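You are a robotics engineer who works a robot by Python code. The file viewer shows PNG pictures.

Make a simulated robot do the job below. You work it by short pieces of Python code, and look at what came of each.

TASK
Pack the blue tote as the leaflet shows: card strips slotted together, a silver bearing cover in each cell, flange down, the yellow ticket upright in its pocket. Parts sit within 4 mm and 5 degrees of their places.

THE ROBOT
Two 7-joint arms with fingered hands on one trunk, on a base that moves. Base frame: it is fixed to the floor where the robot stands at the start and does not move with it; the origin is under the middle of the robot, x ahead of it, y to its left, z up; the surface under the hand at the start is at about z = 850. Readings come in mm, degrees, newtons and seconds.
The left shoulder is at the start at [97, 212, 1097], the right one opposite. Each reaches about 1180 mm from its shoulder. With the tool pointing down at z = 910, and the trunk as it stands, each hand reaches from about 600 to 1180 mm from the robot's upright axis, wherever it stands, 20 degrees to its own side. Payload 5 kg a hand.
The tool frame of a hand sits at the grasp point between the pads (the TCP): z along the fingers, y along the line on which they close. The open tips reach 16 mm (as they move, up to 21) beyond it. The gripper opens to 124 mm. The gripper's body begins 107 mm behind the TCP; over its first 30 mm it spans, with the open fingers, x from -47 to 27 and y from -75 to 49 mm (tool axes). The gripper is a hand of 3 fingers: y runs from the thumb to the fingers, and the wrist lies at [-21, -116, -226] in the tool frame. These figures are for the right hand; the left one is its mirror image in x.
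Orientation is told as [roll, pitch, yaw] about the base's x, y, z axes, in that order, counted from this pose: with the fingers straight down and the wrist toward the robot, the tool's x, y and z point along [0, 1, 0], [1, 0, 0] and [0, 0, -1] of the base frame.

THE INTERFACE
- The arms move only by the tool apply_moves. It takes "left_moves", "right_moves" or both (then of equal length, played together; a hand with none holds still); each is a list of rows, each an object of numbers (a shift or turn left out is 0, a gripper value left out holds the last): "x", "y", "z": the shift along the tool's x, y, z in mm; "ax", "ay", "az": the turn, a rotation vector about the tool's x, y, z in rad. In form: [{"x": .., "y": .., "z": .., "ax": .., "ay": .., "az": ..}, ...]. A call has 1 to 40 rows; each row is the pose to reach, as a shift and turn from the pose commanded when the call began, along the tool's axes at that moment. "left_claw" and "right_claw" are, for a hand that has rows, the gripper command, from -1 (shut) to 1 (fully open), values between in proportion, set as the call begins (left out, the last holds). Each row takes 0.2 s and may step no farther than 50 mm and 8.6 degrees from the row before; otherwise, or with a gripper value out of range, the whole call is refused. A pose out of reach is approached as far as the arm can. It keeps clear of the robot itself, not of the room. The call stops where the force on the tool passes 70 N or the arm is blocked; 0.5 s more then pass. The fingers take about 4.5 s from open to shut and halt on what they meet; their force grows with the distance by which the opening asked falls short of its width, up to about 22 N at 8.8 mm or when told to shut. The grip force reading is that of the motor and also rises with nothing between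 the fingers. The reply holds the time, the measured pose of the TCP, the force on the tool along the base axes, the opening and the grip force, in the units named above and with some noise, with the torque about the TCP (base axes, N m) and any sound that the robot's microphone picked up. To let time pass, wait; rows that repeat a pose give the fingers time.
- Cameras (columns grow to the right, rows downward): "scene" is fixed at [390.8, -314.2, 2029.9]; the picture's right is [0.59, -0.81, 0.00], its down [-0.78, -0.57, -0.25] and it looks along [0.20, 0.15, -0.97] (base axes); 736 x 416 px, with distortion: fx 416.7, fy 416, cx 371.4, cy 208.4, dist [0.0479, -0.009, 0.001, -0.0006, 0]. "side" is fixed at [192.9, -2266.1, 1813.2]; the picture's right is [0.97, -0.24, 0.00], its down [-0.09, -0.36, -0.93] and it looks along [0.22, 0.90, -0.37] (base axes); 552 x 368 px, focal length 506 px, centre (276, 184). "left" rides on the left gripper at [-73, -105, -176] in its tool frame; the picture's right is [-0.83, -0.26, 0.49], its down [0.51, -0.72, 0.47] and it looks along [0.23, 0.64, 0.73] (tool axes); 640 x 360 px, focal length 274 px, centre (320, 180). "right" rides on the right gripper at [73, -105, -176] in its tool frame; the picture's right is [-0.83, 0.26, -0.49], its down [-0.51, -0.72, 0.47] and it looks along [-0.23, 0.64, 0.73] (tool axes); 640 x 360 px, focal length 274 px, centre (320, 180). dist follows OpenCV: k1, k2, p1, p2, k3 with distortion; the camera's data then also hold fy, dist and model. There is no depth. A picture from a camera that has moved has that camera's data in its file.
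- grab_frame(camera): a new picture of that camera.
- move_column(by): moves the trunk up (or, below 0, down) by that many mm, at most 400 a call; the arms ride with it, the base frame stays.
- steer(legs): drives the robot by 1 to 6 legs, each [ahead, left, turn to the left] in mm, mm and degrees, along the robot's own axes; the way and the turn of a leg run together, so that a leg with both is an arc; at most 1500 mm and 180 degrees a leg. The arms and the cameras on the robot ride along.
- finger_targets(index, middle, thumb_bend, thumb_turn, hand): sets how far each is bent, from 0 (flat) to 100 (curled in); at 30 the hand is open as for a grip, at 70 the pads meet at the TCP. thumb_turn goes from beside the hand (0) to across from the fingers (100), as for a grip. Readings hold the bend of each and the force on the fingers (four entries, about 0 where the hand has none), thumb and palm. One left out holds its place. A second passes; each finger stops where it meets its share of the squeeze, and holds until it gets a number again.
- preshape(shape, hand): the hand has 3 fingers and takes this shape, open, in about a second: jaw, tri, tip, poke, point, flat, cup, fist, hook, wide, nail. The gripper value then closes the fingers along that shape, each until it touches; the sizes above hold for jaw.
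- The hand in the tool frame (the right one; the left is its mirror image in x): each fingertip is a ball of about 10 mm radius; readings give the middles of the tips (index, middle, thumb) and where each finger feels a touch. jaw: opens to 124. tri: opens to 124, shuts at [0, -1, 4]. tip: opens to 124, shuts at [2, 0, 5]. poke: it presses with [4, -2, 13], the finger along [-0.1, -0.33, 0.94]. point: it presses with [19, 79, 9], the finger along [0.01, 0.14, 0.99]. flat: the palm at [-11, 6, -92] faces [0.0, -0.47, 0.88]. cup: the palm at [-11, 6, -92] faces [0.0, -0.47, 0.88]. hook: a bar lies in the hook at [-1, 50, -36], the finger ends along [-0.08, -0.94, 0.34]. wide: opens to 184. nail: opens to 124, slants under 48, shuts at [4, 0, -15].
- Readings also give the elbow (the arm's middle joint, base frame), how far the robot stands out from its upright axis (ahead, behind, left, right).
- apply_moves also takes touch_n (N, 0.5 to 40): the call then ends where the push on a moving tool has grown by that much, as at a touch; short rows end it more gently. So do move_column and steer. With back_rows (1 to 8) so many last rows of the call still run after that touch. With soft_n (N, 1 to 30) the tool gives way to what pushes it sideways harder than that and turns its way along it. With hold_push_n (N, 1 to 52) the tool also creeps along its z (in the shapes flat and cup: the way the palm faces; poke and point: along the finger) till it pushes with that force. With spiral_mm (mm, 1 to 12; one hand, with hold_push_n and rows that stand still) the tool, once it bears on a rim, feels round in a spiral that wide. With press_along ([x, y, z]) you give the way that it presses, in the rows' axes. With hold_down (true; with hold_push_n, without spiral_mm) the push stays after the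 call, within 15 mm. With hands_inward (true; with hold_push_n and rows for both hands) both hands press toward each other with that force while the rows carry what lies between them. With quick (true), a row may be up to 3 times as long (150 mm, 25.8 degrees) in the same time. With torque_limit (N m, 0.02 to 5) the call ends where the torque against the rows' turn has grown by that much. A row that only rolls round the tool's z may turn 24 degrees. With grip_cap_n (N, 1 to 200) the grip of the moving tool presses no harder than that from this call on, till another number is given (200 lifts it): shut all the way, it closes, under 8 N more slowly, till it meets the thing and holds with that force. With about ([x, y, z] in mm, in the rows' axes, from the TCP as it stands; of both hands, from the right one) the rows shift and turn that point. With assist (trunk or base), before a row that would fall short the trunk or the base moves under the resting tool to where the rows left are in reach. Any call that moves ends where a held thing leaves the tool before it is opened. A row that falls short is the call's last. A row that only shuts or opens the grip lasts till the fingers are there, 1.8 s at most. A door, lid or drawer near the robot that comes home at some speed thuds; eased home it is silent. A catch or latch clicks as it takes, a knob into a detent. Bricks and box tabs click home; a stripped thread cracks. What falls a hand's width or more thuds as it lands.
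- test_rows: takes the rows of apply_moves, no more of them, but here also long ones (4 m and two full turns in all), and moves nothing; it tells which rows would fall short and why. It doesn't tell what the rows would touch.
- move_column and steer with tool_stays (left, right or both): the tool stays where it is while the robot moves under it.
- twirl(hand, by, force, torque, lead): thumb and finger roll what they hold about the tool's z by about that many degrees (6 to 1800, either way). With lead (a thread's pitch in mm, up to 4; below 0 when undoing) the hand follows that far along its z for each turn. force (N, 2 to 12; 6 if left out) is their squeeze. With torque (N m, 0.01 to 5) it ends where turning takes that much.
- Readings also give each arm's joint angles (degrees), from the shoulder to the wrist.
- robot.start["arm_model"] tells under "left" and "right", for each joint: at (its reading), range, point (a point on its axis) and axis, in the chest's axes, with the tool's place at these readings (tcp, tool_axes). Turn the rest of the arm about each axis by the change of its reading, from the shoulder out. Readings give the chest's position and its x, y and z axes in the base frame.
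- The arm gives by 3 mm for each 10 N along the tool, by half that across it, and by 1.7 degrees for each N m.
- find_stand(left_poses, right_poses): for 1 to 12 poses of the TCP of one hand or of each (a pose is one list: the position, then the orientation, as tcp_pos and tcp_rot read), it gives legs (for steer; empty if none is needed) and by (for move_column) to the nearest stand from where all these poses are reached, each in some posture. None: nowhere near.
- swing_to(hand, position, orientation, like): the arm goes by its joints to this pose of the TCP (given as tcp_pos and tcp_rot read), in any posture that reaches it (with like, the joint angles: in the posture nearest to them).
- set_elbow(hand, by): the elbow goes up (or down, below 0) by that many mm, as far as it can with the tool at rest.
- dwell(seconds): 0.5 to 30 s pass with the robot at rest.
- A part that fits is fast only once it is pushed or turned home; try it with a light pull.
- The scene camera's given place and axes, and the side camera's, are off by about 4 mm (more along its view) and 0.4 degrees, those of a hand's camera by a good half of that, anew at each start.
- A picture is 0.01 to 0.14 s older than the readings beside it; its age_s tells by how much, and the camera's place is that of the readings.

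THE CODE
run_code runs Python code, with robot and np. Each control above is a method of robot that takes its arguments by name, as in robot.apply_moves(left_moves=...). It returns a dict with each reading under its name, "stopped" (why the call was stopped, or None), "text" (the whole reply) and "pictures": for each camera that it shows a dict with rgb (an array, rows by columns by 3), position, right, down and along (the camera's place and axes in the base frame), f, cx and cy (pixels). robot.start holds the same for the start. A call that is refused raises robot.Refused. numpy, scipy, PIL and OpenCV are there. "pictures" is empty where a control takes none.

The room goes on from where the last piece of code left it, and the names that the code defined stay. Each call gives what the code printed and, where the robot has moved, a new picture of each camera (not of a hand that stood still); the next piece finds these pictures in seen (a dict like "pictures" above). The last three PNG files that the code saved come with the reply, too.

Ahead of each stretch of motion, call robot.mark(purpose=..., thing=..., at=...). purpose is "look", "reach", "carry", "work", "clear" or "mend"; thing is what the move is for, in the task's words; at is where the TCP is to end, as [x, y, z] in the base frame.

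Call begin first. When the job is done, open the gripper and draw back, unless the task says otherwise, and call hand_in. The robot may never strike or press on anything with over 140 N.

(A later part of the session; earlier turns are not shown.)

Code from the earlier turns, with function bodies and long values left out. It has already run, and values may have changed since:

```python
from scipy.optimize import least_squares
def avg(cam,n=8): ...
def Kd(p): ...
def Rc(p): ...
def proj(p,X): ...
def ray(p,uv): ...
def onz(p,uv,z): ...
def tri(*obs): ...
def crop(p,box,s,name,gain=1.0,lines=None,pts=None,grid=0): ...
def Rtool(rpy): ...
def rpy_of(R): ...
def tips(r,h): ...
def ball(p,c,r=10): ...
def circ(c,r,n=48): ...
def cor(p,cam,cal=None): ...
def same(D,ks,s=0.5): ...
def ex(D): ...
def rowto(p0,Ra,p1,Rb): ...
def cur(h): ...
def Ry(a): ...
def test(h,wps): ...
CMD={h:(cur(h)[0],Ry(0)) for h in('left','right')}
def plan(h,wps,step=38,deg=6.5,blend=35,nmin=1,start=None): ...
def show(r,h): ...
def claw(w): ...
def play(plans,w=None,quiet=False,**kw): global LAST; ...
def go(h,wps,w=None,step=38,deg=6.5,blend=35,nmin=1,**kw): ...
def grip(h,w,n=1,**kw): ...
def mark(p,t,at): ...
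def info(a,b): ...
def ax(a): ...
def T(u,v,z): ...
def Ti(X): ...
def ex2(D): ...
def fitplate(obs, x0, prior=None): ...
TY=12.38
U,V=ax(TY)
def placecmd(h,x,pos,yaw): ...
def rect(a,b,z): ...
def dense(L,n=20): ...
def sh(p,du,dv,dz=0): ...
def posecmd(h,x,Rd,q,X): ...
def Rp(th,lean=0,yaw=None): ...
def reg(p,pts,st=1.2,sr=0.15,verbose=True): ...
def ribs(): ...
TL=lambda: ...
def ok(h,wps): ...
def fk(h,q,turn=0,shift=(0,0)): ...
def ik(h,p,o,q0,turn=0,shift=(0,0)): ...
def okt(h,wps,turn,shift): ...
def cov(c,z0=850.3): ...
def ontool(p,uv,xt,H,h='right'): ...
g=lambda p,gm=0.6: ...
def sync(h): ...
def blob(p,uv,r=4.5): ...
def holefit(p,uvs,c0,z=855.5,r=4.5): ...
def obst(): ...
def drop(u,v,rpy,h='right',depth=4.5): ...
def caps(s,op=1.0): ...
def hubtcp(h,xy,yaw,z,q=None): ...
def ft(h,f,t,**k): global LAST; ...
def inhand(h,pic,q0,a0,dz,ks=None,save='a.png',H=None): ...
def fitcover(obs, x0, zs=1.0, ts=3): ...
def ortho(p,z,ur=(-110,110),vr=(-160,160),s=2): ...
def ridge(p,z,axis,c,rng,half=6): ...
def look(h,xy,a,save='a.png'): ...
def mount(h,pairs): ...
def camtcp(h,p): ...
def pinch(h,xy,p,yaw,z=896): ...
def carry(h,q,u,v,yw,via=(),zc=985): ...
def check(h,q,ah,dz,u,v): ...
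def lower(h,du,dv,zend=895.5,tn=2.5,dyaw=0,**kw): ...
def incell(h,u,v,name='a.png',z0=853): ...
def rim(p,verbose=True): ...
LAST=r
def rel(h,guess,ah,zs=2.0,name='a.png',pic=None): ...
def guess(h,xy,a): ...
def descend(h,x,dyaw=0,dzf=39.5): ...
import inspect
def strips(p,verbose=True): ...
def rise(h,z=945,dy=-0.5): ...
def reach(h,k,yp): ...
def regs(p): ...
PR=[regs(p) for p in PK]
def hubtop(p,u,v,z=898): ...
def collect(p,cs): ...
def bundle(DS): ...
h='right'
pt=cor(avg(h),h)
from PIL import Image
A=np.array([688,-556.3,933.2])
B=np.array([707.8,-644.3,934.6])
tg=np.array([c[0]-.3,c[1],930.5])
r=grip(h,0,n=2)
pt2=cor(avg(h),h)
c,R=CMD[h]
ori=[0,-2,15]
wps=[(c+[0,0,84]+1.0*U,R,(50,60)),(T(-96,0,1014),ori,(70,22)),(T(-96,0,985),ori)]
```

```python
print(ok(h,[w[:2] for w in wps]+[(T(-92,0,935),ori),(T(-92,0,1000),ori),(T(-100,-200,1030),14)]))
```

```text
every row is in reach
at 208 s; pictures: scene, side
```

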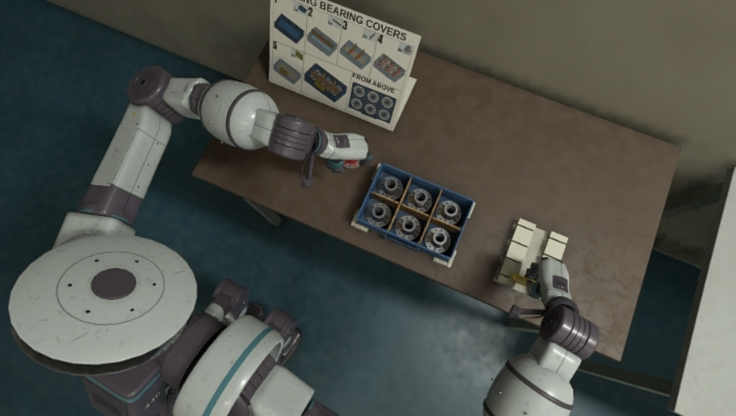

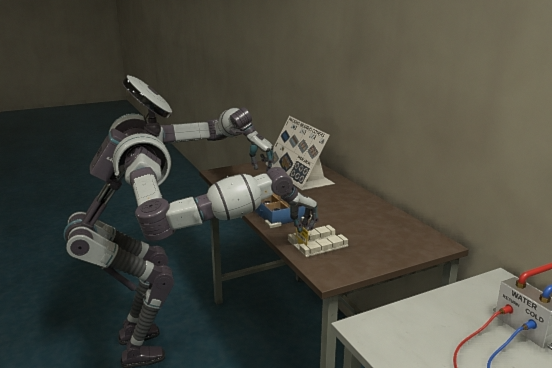

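```python
mark('carry','yellow ticket',T(-91,0,936))
wps=[(c+[0,0,88]+1.0*U,R,(52,60)),(T(-93,0,1019),ori,(70,15)),(T(-93,0,1001),ori)]
r=go(h,wps,step=32)
pa=cor(avg('right'),'right');pb=cor(avg('left'),'left');print(Ti(camtcp(h,pa)[0]))
print('right');o=rim(pa);s=strips(pa);print('left');o=rim(pb);s=strips(pb)
def PL(): return [np.array([T(-89.8,47.7,888),T(-94.7,47.7,888),T(-94.7,-47.7,888),T(-89.8,-47.7,888),T(-89.8,47.7,888)])]
crop(g(pa,.8),(190,170,400,340),6,'a.png',1.3,grid=10,lines=TL()+PL())
crop(g(pb,.8),(480,0,600,180),6,'b.png',1.6,grid=10)
```

```text
right t 211.6 stop None pos [589.5, -270.4, 1002.0] rot [0.3, -2.3, 15.1] F [0.6, 0.2, 0.1] T [0.03, 0.05, 0.0] w 0.1 gf 22.4 ff [12.8, 5.1, 0.0, 0.0, 17.8, 0.0] tips [[7.7, 5.8, 6.0], [-15.2, 6.9, 4.3], [0.1, -9.9, 3.2]] J [-3.1, 89.7, 59.5, 137.1, 80.5, -73.3, 40.6] elb [201.3, -652.5, 1105.3] cmd [ 588.2 -268.  1001. ]
    right_touch [[8.6, 0.8, 4.3], [-15.4, -0.1, 4.1], [-0.2, -2.6, 3.7]]
    right joints allow a turn about the tool's z of [140.0, -210.0]
[ -92.4   -1.1 1000.9]
right
far n 24 range -17.0 121.0 outward offset 2.4 slope deg 0.03
left n 31 range -75.0 75.0 outward offset 0.5 slope deg 0.07
right n 10 range -75.0 -30.0 outward offset -0.7 slope deg 0.9
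long 20 offset 0.2 [0.2 0.3 0.  0.3 0.  0.2 0.4 0.1 0.2 0.4 0.4 0.1 0.1 0.2 0.3 0.3 0.2 0.2 0.2 0.4]
sL 25 offset 0.4 [0.1 0.4 0.4 0.4 0.3 0.3 0.3 0.3 0.3 0.3 0.3 0.5 0.3 0.5 0.4 0.6 0.4 0.4 0.4 0.4 0.4 0.5 0.5 0.4 0.5]
left
right n 11 range -20.0 50.0 outward offset 3.3 slope deg 0.33
long 37 offset 3.7 [3.7 3.8 3.5 3.4 3.4 3.5 3.5 3.4 3.6 3.5 4.  3.8 3.9 3.7 3.7 3.6 3.5 3.9 3.9 3.8 3.6 3.6 3.7 4.2 3.7 3.9 3.7 3.7 3.8 3.7 3.9 3.6 3.6 3.7 3.9 4.2 3.2]
sR 18 offset -2.9 [-2.2 -2.6 -3.  -2.7 -2.5 -2.7 -2.9 -2.6 -2.9 -3.3 -2.9 -3.1 -3.1 -3.3 -3.5 -2.8 -3.7 -2.9]
sL 26 offset -2.3 [-1.9 -1.9 -2.  -2.  -2.1 -2.2 -2.2 -2.2 -2.3 -2.4 -2.  -2.1 -2.2 -2.3 -2.3 -2.4 -2.4 -2.5 -2.5 -2.6 -3.2 -2.7 -2.2 -2.3 -2.3 -2.3]
at 212 s; pictures: scene, right, side, a.png, b.png
```

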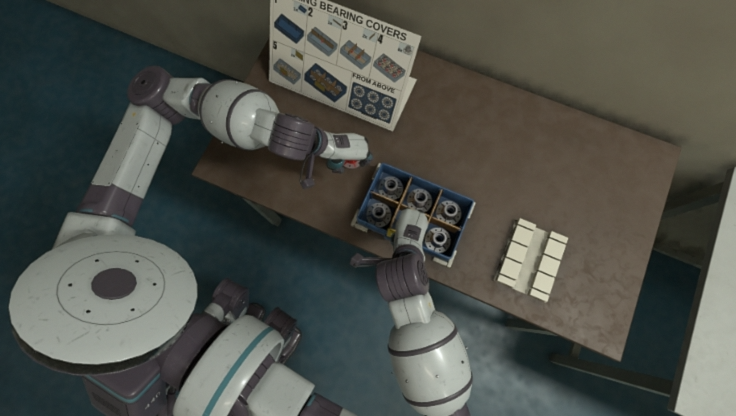

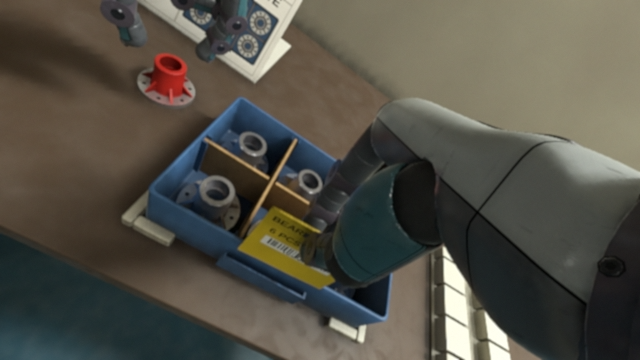

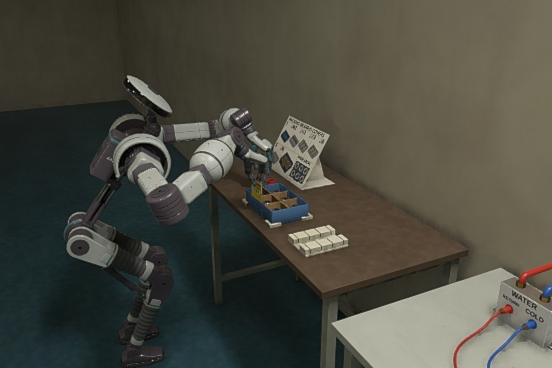

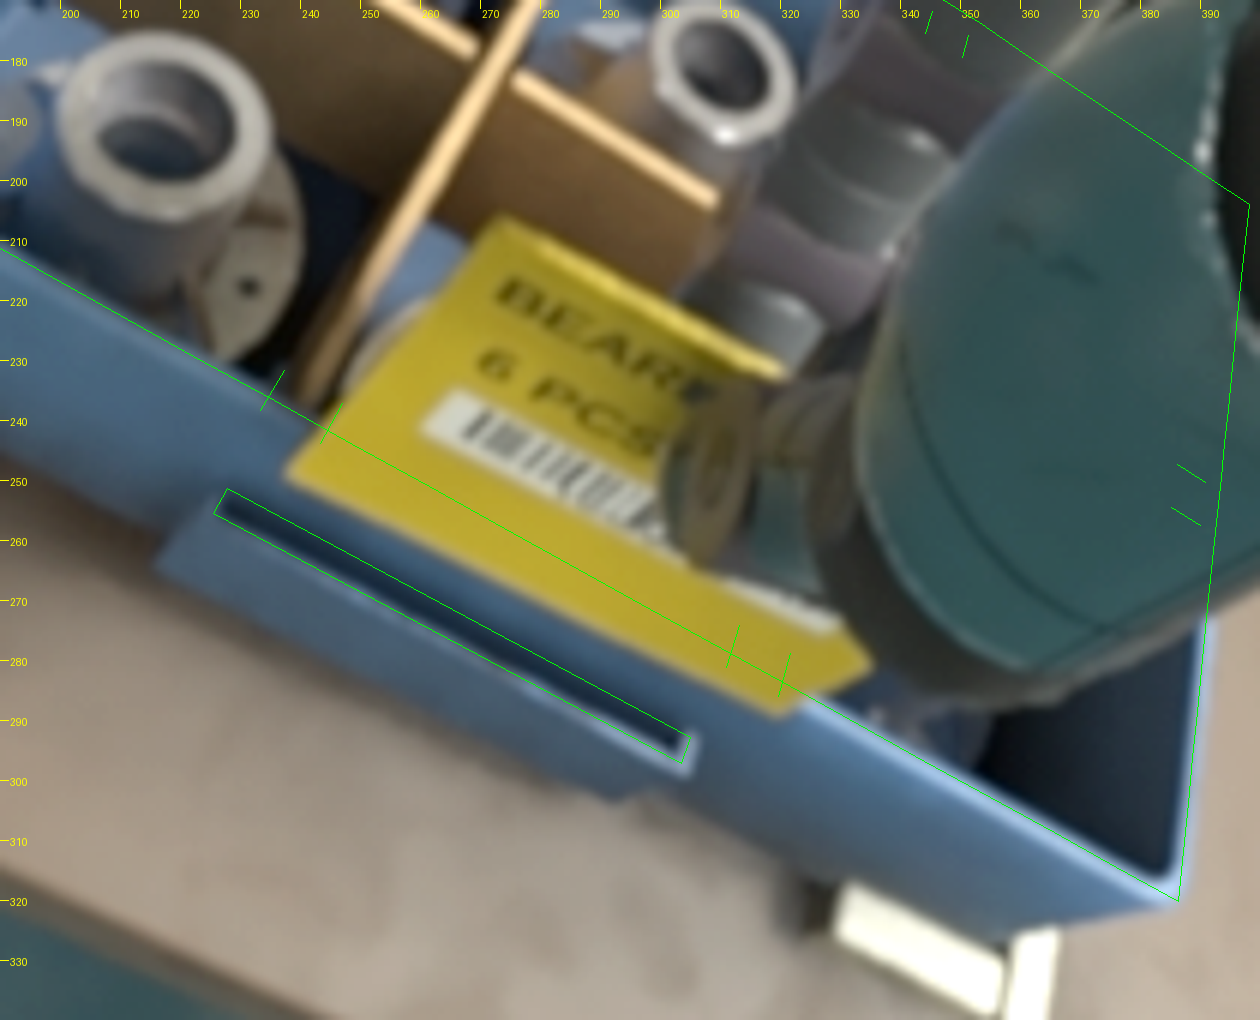

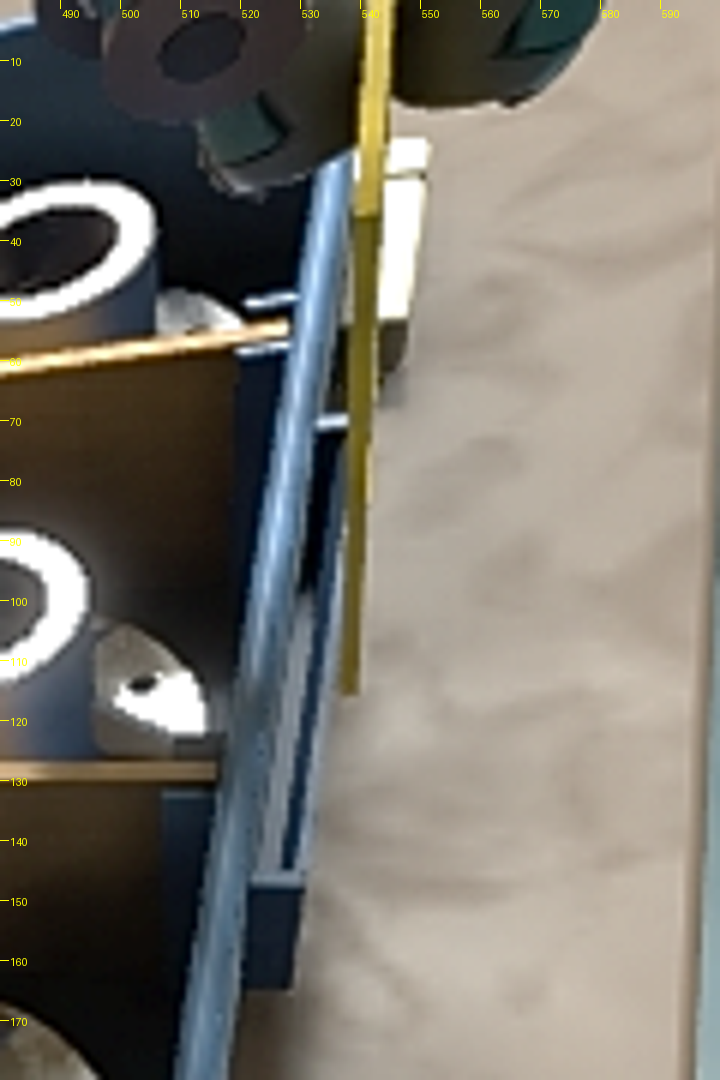

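```python
def regr(p):
    s=strips(p,False);du=np.median(s['long'][:,1])+0.5;dv=np.median(s['sL'][:,1])
    q=dict(p);q['position']=np.array(p['position'])-du*U-dv*V;return q
def leftpic():
    q=dict(PR[10]);q['rgb']=avg('left')['rgb'];return regs(q)
def PL(): return [np.array([T(-90.4,47.7,888.2),T(-95.3,47.7,888.2),T(-95.3,-48.1,888.2),T(-90.4,-48.1,888.2),T(-90.4,47.7,888.2)])]
def tfit(pts,lns,z0):
    def W(x,q): return T(*x[:3])+Rp(x[3],x[4],TY+x[5])@(np.array(q)*[1,x[6]/90,x[7]/80])
    def res(x):
        r=[(proj(p,W(x,q))[0]-uv)/.4 for p,q,uv in pts];r=list(np.ravel(r))
        for p,q0,q1,uv in lns:
            a,b=proj(p,[W(x,q0),W(x,q1)]);d=(b-a)/np.linalg.norm(b-a);e=uv-a;r.append((d[0]*e[1]-d[1]*e[0])/.3)
        return np.r_[r,(x[6]-90)/1,(x[7]-80)/2]
    s=least_squares(res,[-93,0,z0,0,0,0,90,80]);x=s.x
    print('res',s.fun*.4);print('u,v,z,th,lean,yaw,w,h',x,'sd',np.sqrt(np.diag(np.linalg.inv(s.jac.T@s.jac))))
    print('bottom L',Ti(W(x,(0,45,-80))),'R',Ti(W(x,(0,-45,-80))));return x
qa=regr(pa);qb=leftpic();print(Ti(qb['position']),Ti(PR[10]['position']))
xt=tfit([(qa,(1,45,0),(273.7,205.2)),(qa,(-1,45,-80),(237,249.2)),(qa,(-1,-45,-80),(320,289.8)),(qb,(0,45,0),(541.25,35.7)),(qb,(0,45,-80),(538.2,115.8))],
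 [(qa,(-1,-45,0),(-1,-45,-80),(335.8,280.8)),(qb,(0,45,0),(0,0,0),(543,0)),(qa,(1,45,0),(1,0,0),(190+760/6,170+349/6))],1005)
```

```text
[ -99.5  230.7 1159.9] [ -99.4  230.3 1159.9]
res [-0.4 -0.3  0.4  0.1  0.  -0.3 -0.3 -0.5  0.2  0.2  0.1  0.1 -0.5  0.1  0.1]
u,v,z,th,lean,yaw,w,h [ -93.5   -1.5 1006.9    0.     3.     2.8   90.1   80.5] sd [0.2 0.3 0.3 0.3 0.2 0.2 0.4 0.6]
bottom L [-99.8  43.4 926.6] R [-95.5 -46.6 926.5]
at 212 s; pictures: none, as the robot has not moved
```

```python
def tcmd(x,u,v,zb,lean):
    Rn=Rp(x[3],x[4],TY+x[5]);Rd=Rp(0,lean,TY);dR=Rd@Rn.T;p,R=CMD['right']
    return T(u,v,zb)-Rd@np.array([0,0,-x[7]])+dR@(p-T(*x[:3])),dR@R
p1,R1=tcmd(xt,-93.1,-0.2,892.5,0.7);print(Ti(p1),rpy_of(R1))
r=go(h,[(p1,R1)],step=10)
qa=regr(cor(avg('right'),'right'));qb=leftpic()
def TK(u,v,zb,lean=0,yaw=0,th=0):
    R=Rp(th,lean,TY+yaw);o=T(u,v,zb)
    return [np.array([o+R@[e,b,z] for b,z in((45,0),(-45,0),(-45,80.3),(45,80.3),(45,0))]) for e in(-1,1)]
crop(g(qa,.8),(210,190,360,310),8,'a.png',1.3,grid=10,lines=PL()+TK(-93.1,-.2,892.5,.7)[:1])
crop(g(qb,.8),(500,10,570,180),8,'b.png',1.6,grid=10)
```

```text
[-91.3   1.2 967.1] [-0.  -4.3 12.2]
right t 213.3 stop None pos [592.3, -267.3, 966.0] rot [0.6, -4.6, 12.2] F [-0.3, 1.0, 0.7] T [-0.09, -0.04, 0.0] w 0.1 gf 22.0 ff [13.4, 5.1, 0.0, 0.1, 18.7, 0.1] tips [[9.4, 6.7, 4.9], [-15.2, 6.9, 4.3], [1.4, -9.8, 3.0]] J [-5.3, 88.0, 56.2, 140.0, 72.2, -70.3, 45.9] elb [194.0, -652.3, 1092.4] cmd [ 589.6 -266.4  967.1]
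    right_touch [[9.1, -1.0, 3.7], [-14.6, -0.3, 3.8], [1.1, -4.1, 4.4]]
    right joints allow a turn about the tool's z of [110.0, -220.0]
at 213 s; pictures: scene, right, side, a.png, b.png
```

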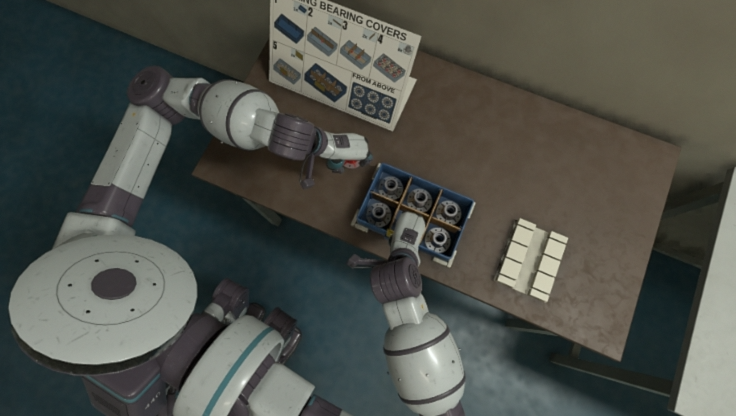

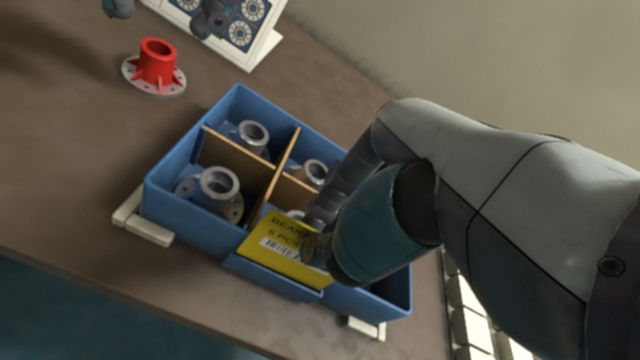

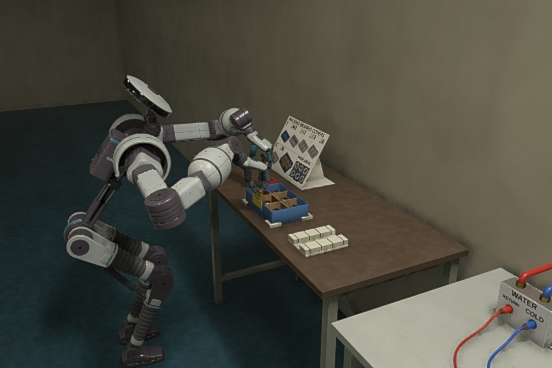

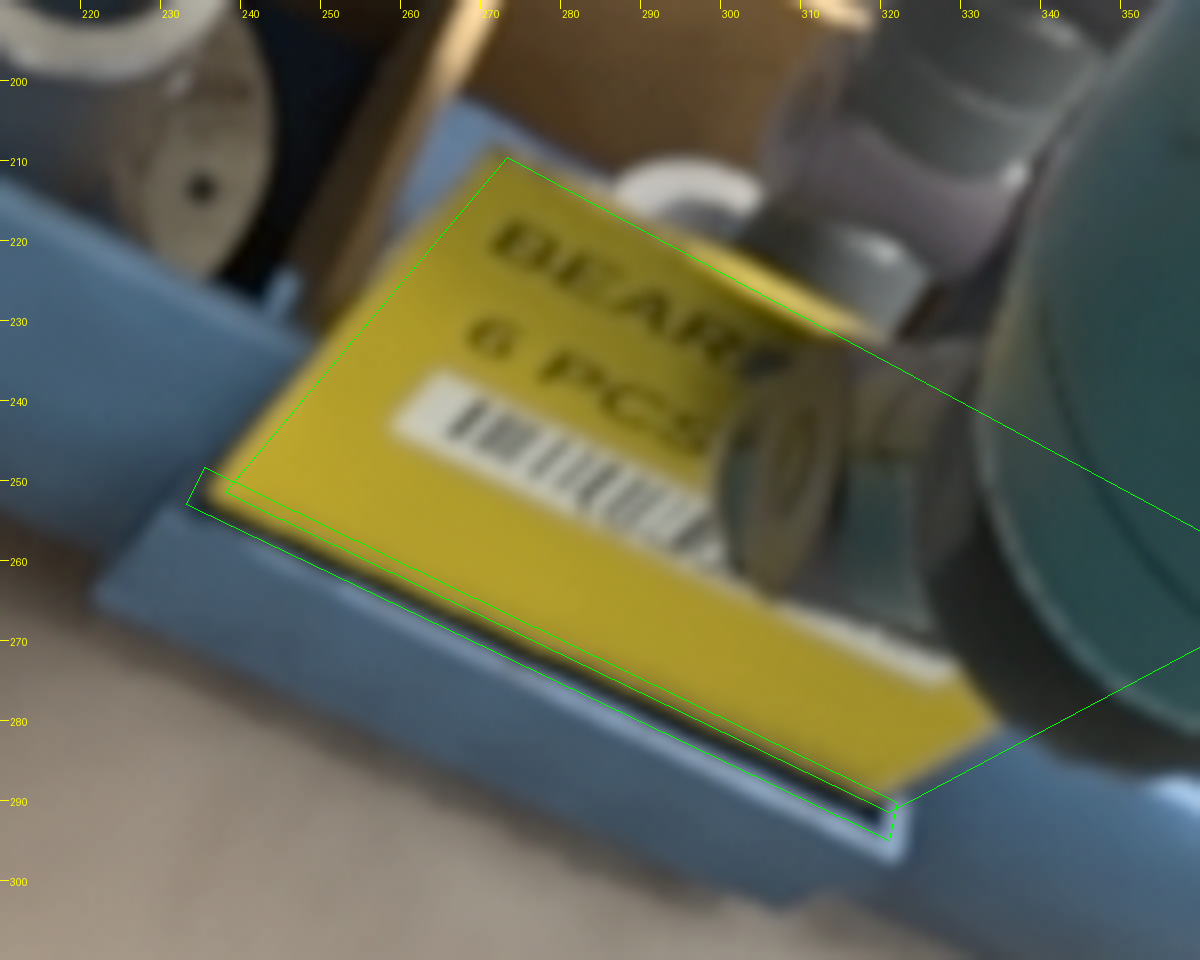

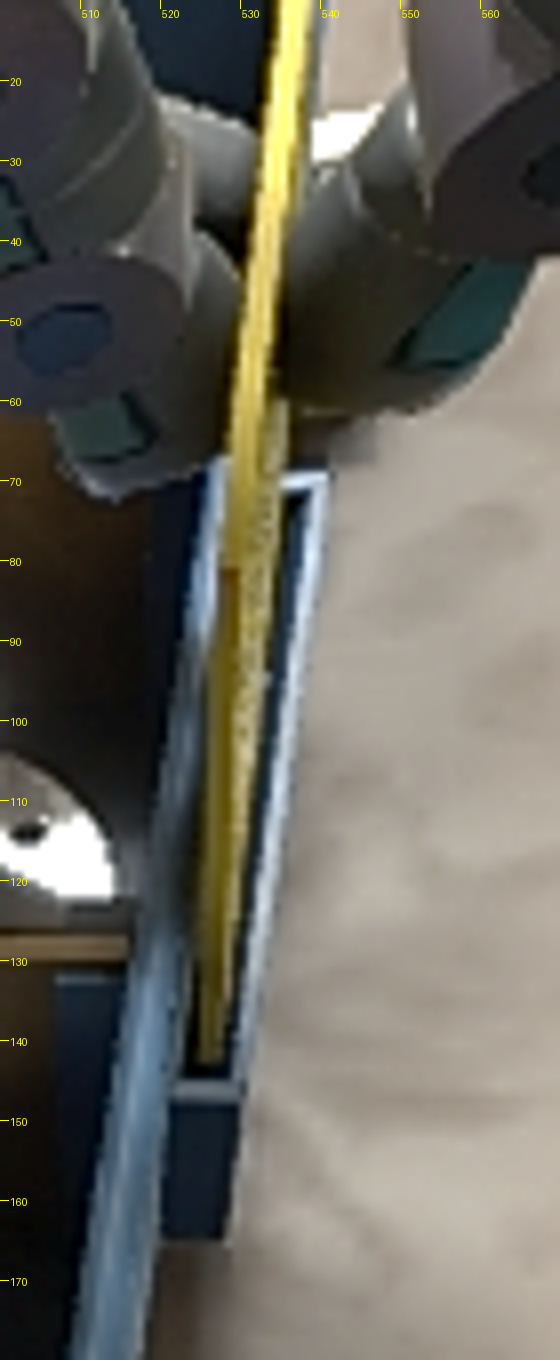

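```python
xt=tfit([(qa,(1,45,0),(272.5,207.9)),(qa,(-1,45,-80),(235.6,251.6)),(qa,(-1,-45,-80),(319.4,290)),(qb,(0,45,0),(528.5,81)),(qb,(0,45,-80),(526.3,143))],
 [(qa,(-1,-45,0),(-1,-45,-80),(335.4,280.9)),(qb,(0,45,0),(0,0,0),(536.9,10))],972)
```

```text
res [-0.2 -0.1  0.3 -0.  -0.3 -0.   0.1 -0.1 -0.  -0.   0.2  0.1  0.1 -0.2]
u,v,z,th,lean,yaw,w,h [-90.4   0.5 969.9   0.7   1.5   1.3  90.3  79. ] sd [0.2 0.3 0.5 0.3 0.2 0.2 0.4 0.7]
bottom L [-93.5  46.6 891.4] R [-91.5 -43.7 890.3]
at 213 s; pictures: none, as the robot has not moved
```

```python
pl=[tcmd(xt,-93.0,-0.1,z,0.9) for z in (891,890,886.5,883,880)]
r=play({h:pl},touch_n=3)
qa=regr(cor(avg('right'),'right'));qb=leftpic()
crop(g(qa,.8),(210,190,360,310),8,'a.png',1.3,grid=10,lines=PL()+TK(-93,-.1,880,.9)[:1])
crop(g(qb,.8),(500,10,570,180),8,'b.png',1.6,grid=10)
```

```text
right t 214.6 stop None pos [589.4, -269.0, 957.5] rot [-0.4, -5.0, 10.8] F [0.2, -0.6, -0.1] T [-0.01, -0.04, 0.01] w 0.1 gf 22.1 ff [13.6, 5.3, 0.0, 0.1, 18.6, 0.1] tips [[9.4, 6.7, 4.9], [-15.2, 6.9, 4.3], [1.4, -9.8, 3.0]] J [-5.7, 87.7, 55.4, 141.2, 69.2, -71.0, 48.1] elb [192.4, -653.0, 1089.7] cmd [ 588.5 -267.3  956.2]
    right_touch [[8.8, -0.1, 4.4], [-15.2, 0.0, 3.6], [1.1, -2.6, 4.2]]
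    right joints allow a turn about the tool's z of [20.0, -220.0]
at 215 s; pictures: scene, right, side, a.png, b.png
```

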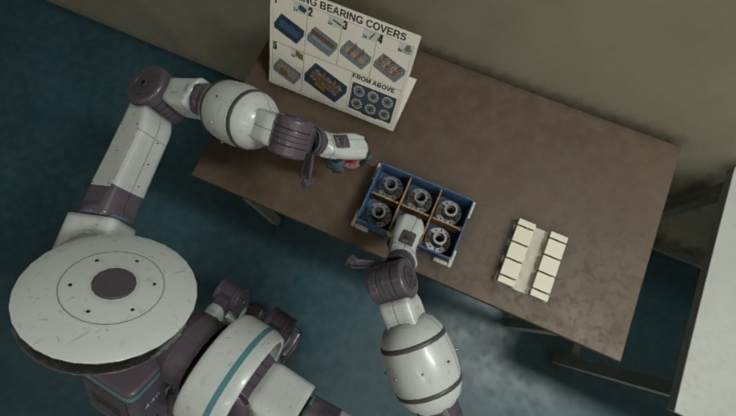

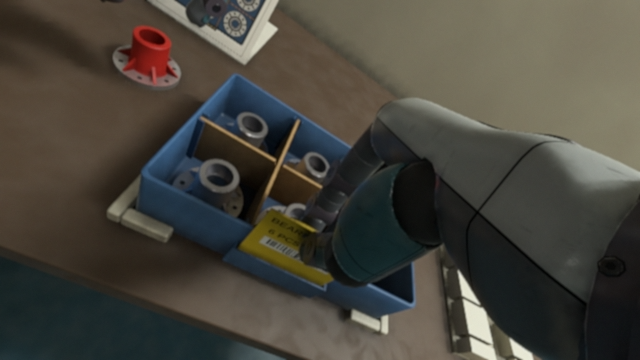

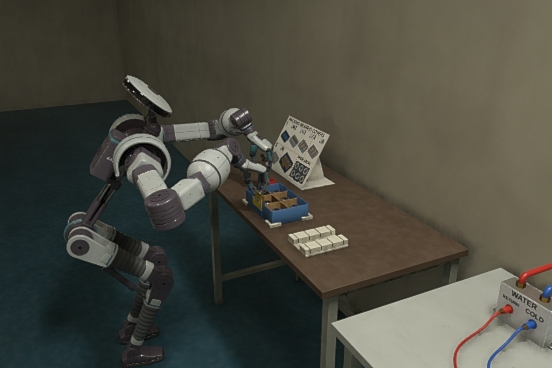

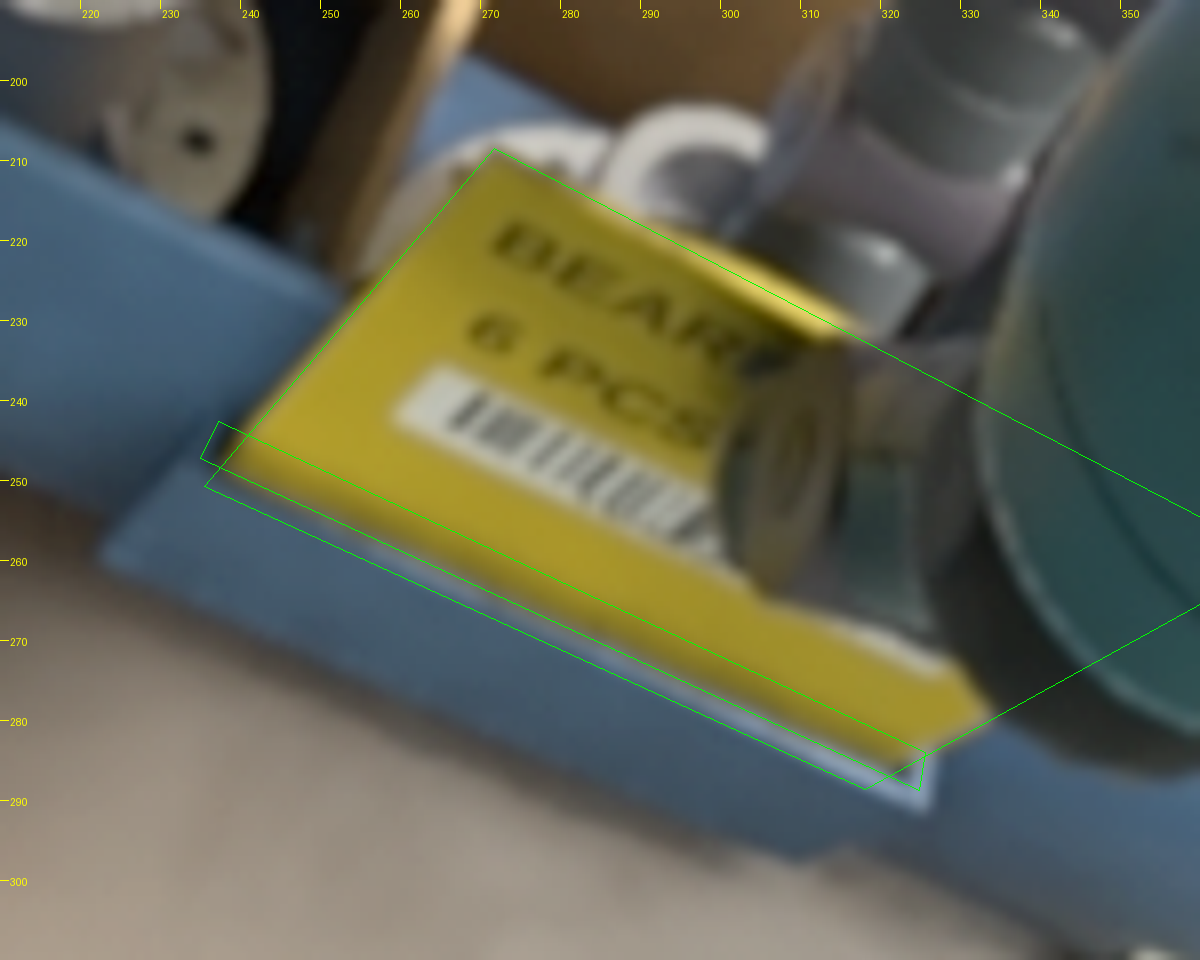

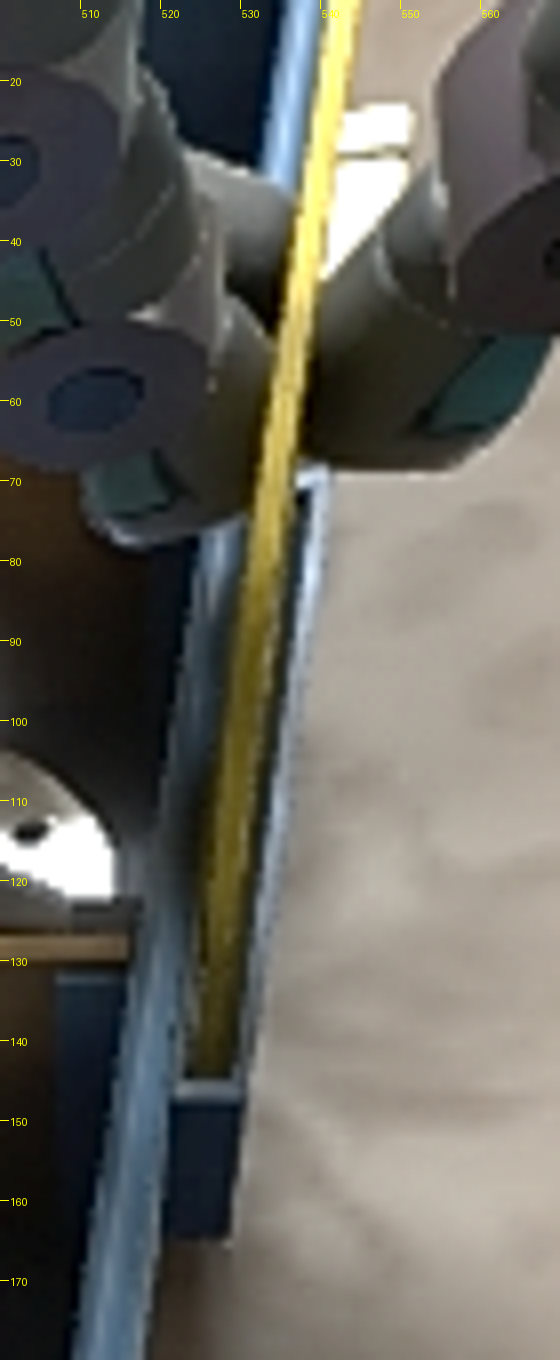

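```python
z0=cur(h)[0][2]
r=lower(h,0.7,-0.6,zend=z0-26,tn=2.5)
qa=regr(cor(avg('right'),'right'));qb=leftpic()
crop(g(qa,.8),(210,190,360,310),8,'a.png',1.3,grid=10,lines=PL()+TK(-93,-.1,860,1.2)[:1])
crop(g(qb,.8),(500,10,570,180),8,'b.png',1.6,grid=10)
```

```text
right t 216.5 stop stopped in row 6 (right hand): the force on the tool changed by as much as was asked; the commanded pose now lies on the row's line, as far along as the tool got pos [591.1, -267.3, 936.1] rot [-0.4, -5.0, 10.8] F [0.2, -1.4, 1.6] T [0.01, -0.05, -0.03] w 0.1 gf 21.9 ff [13.5, 5.3, 0.0, 0.0, 18.9, 0.0] tips [[9.4, 6.7, 4.9], [-15.2, 6.9, 4.3], [1.4, -9.8, 3.0]] J [-6.9, 87.1, 53.1, 141.5, 66.1, -69.1, 48.7] elb [188.5, -655.4, 1082.6] cmd [ 591.1 -267.3  936.1]
    right_touch [[8.5, -0.6, 3.6], [-14.8, 0.3, 3.5], [1.0, -2.8, 4.4]]
    right joints allow a turn about the tool's z of [10.0, -220.0]
    stopped in row 6 (right hand) the force on the tool changed by as much as was asked; the commanded pose now lies on the row's line, as far along as the tool got
at 216 s; pictures: scene, right, side, a.png, b.png
```

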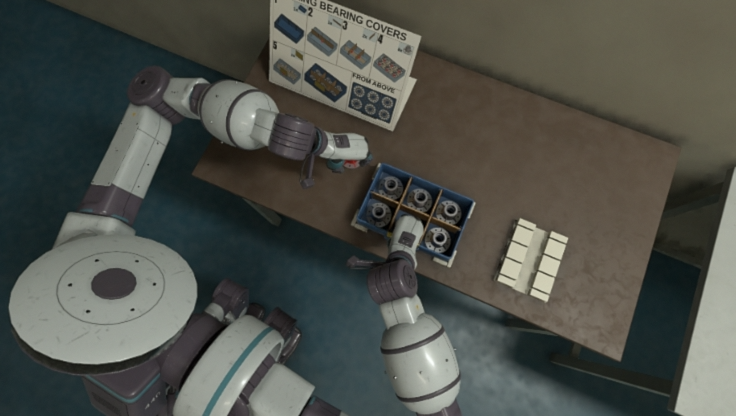

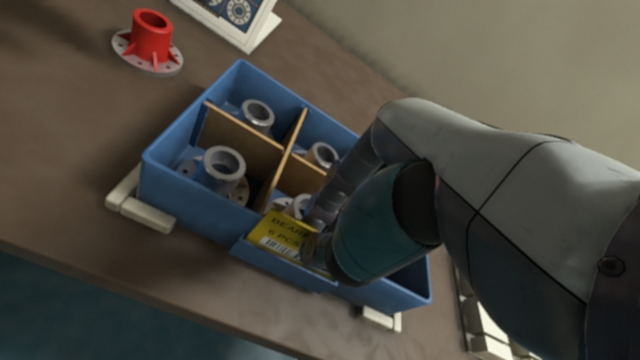

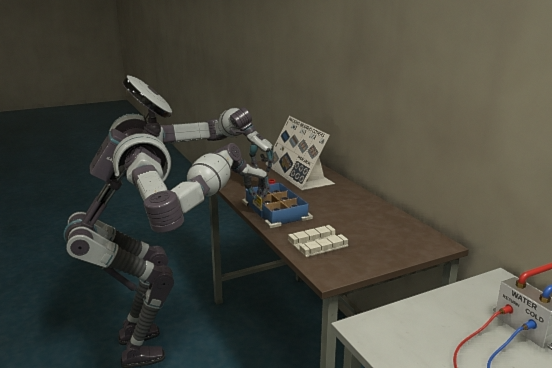

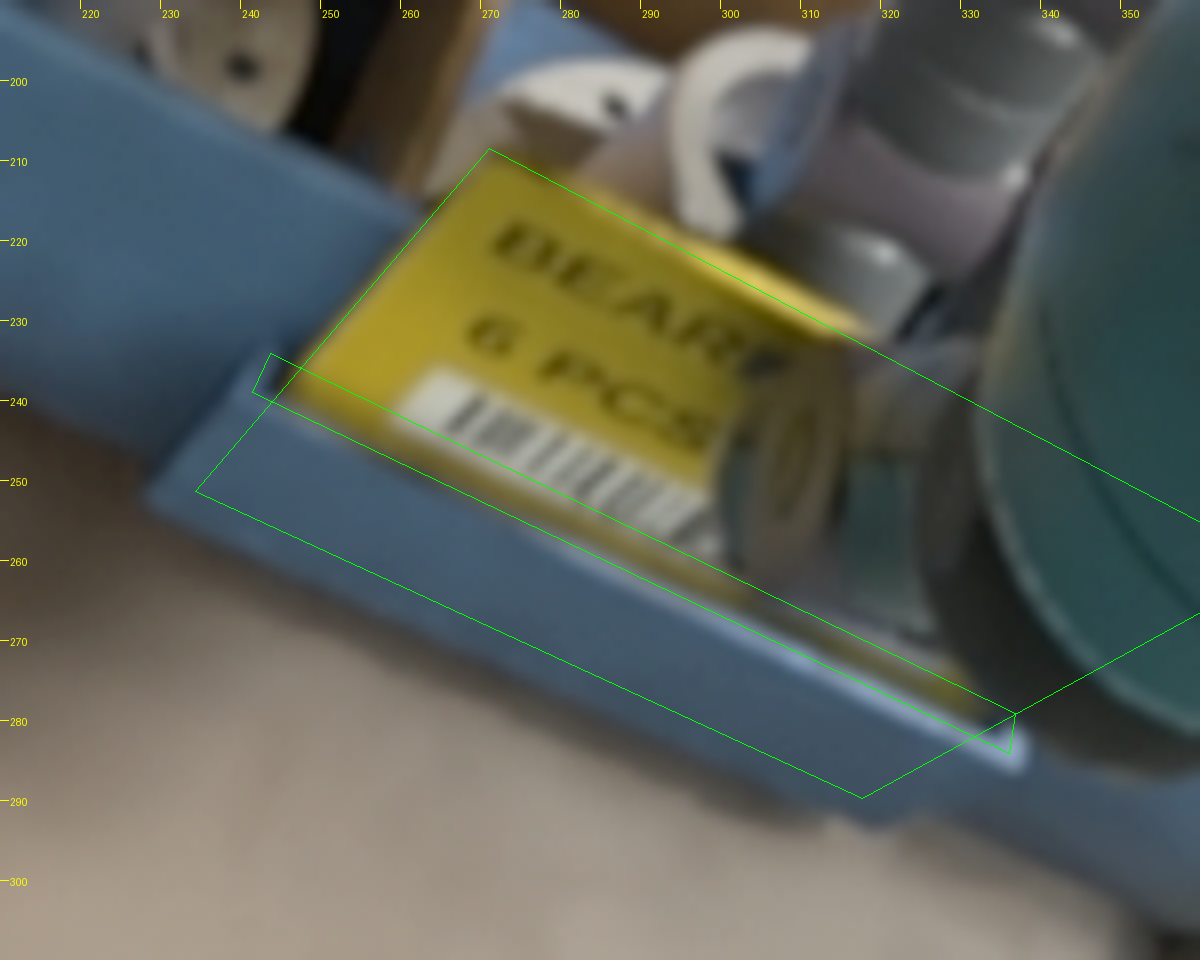

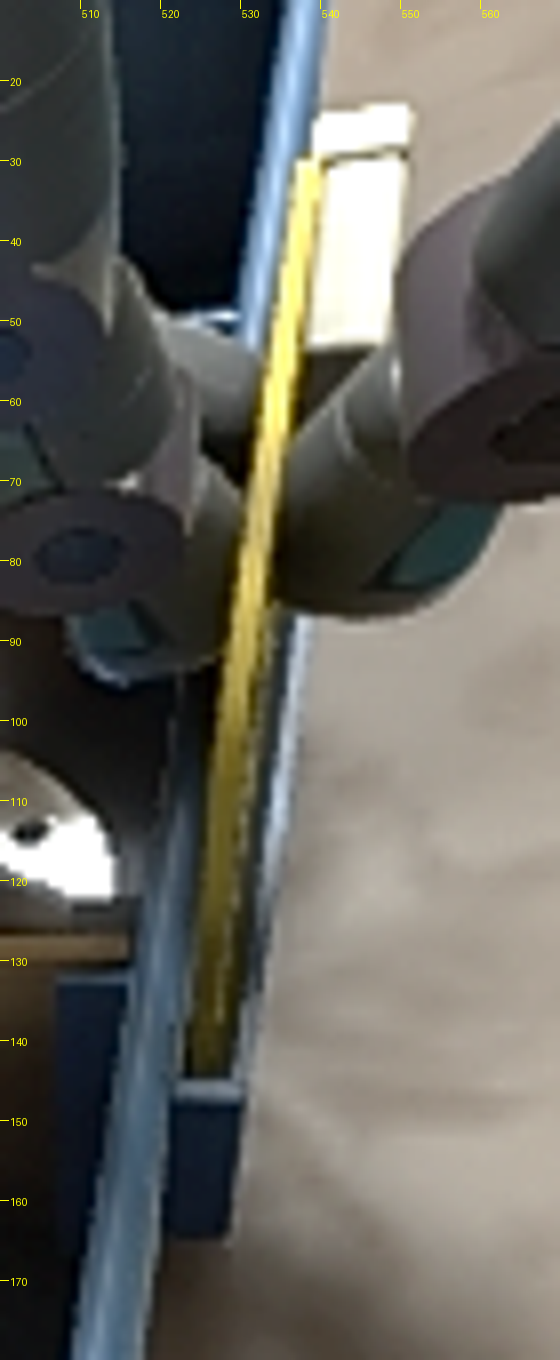

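```python
c,R=CMD[h];end=T(-95,-215,1035)
mark('clear','yellow ticket',end)
r=grip(h,22)
assert max(r['right_finger forces'])<1.5
r=go(h,[(c+[0,0,32],R)],step=14,quiet=True)
qb=leftpic();crop(g(qb,.8),(500,10,570,180),6,'b.png',1.6,grid=10)
qa=regr(cor(avg('right'),'right'));crop(g(qa,.8),(200,200,350,320),7,'c.png',1.3,grid=10,lines=PL()+TK(-93,-.1,860,1.2)[:1])
cl,Rl=CMD['left']
r=play({'right':plan('right',[((c[0],c[1],1030),R,(45,60)),(end,12)],34),'left':plan('left',[(cl+[-25,55,50],Rl)],14)},{'right':100,'left':100})
sc=sh(cor(avg('scene',16),'scene'),-0.4,1.2,0.7)
crop(sc,(335,140,485,275),8,'a.png',1.5)
```

```text
right t 217.9 stop None pos [591.2, -267.3, 935.7] rot [-0.4, -5.0, 10.8] F [-0.9, -0.5, 0.5] T [-0.01, -0.02, -0.01] w 22.7 gf 0.1 ff [0.0, 0.1, 0.1, 0.1, 0.1, 0.0] tips [[8.8, 19.7, 5.5], [-14.5, 19.8, 4.6], [0.8, -22.7, 2.9]] J [-6.9, 87.1, 53.1, 141.6, 66.0, -69.1, 48.7] elb [188.5, -655.4, 1082.6] cmd [ 591.1 -267.3  936.1]
    left_mean force [0.15, -0.11, 0.15]
    right_mean force [0.17, 0.11, 0.74]
    right joints allow a turn about the tool's z of [10.0, -220.0]
right t 222.0 stop None pos [631.1, -480.3, 1036.5] rot [0.2, -0.3, 12.3] F [0.2, -0.4, 0.3] T [0.02, -0.02, 0.01] w 99.2 gf 0.1 ff [0.0, 0.0, 0.0, 0.0, 0.1, 0.0] tips [[8.3, 59.0, 5.1], [-16.2, 58.6, 5.1], [0.2, -60.9, 2.7]] J [1.1, 80.5, 63.0, 114.9, 87.1, -82.0, 11.2] elb [157.5, -658.2, 1046.9] cmd [ 632.4 -478.4 1035. ]
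    left joints allow a turn about the tool's z of [200.0, -140.0]
    right joints allow a turn about the tool's z of [80.0, -180.0]
left t 222.0 stop None pos [636.5, 7.9, 1035.8] rot [0.0, 0.0, -35.3] F [0.6, -1.1, -0.6] T [-0.02, 0.05, 0.01] w 103.6 gf 0.1 ff [0.1, 0.0, 0.0, 0.0, 0.1, 0.0] tips [[0.7, 59.9, 4.6], [13.1, -4.0, -57.1], [0.0, -61.5, 4.3]] J [120.1, 28.4, -61.5, 118.9, 71.2, -89.0, 43.7] elb [483.2, 487.2, 1068.8] cmd [ 635.6    7.7 1035. ]
    left joints allow a turn about the tool's z of [200.0, -140.0]
    right joints allow a turn about the tool's z of [80.0, -180.0]
at 222 s; pictures: scene, right, left, side, b.png, c.png, a.png
```

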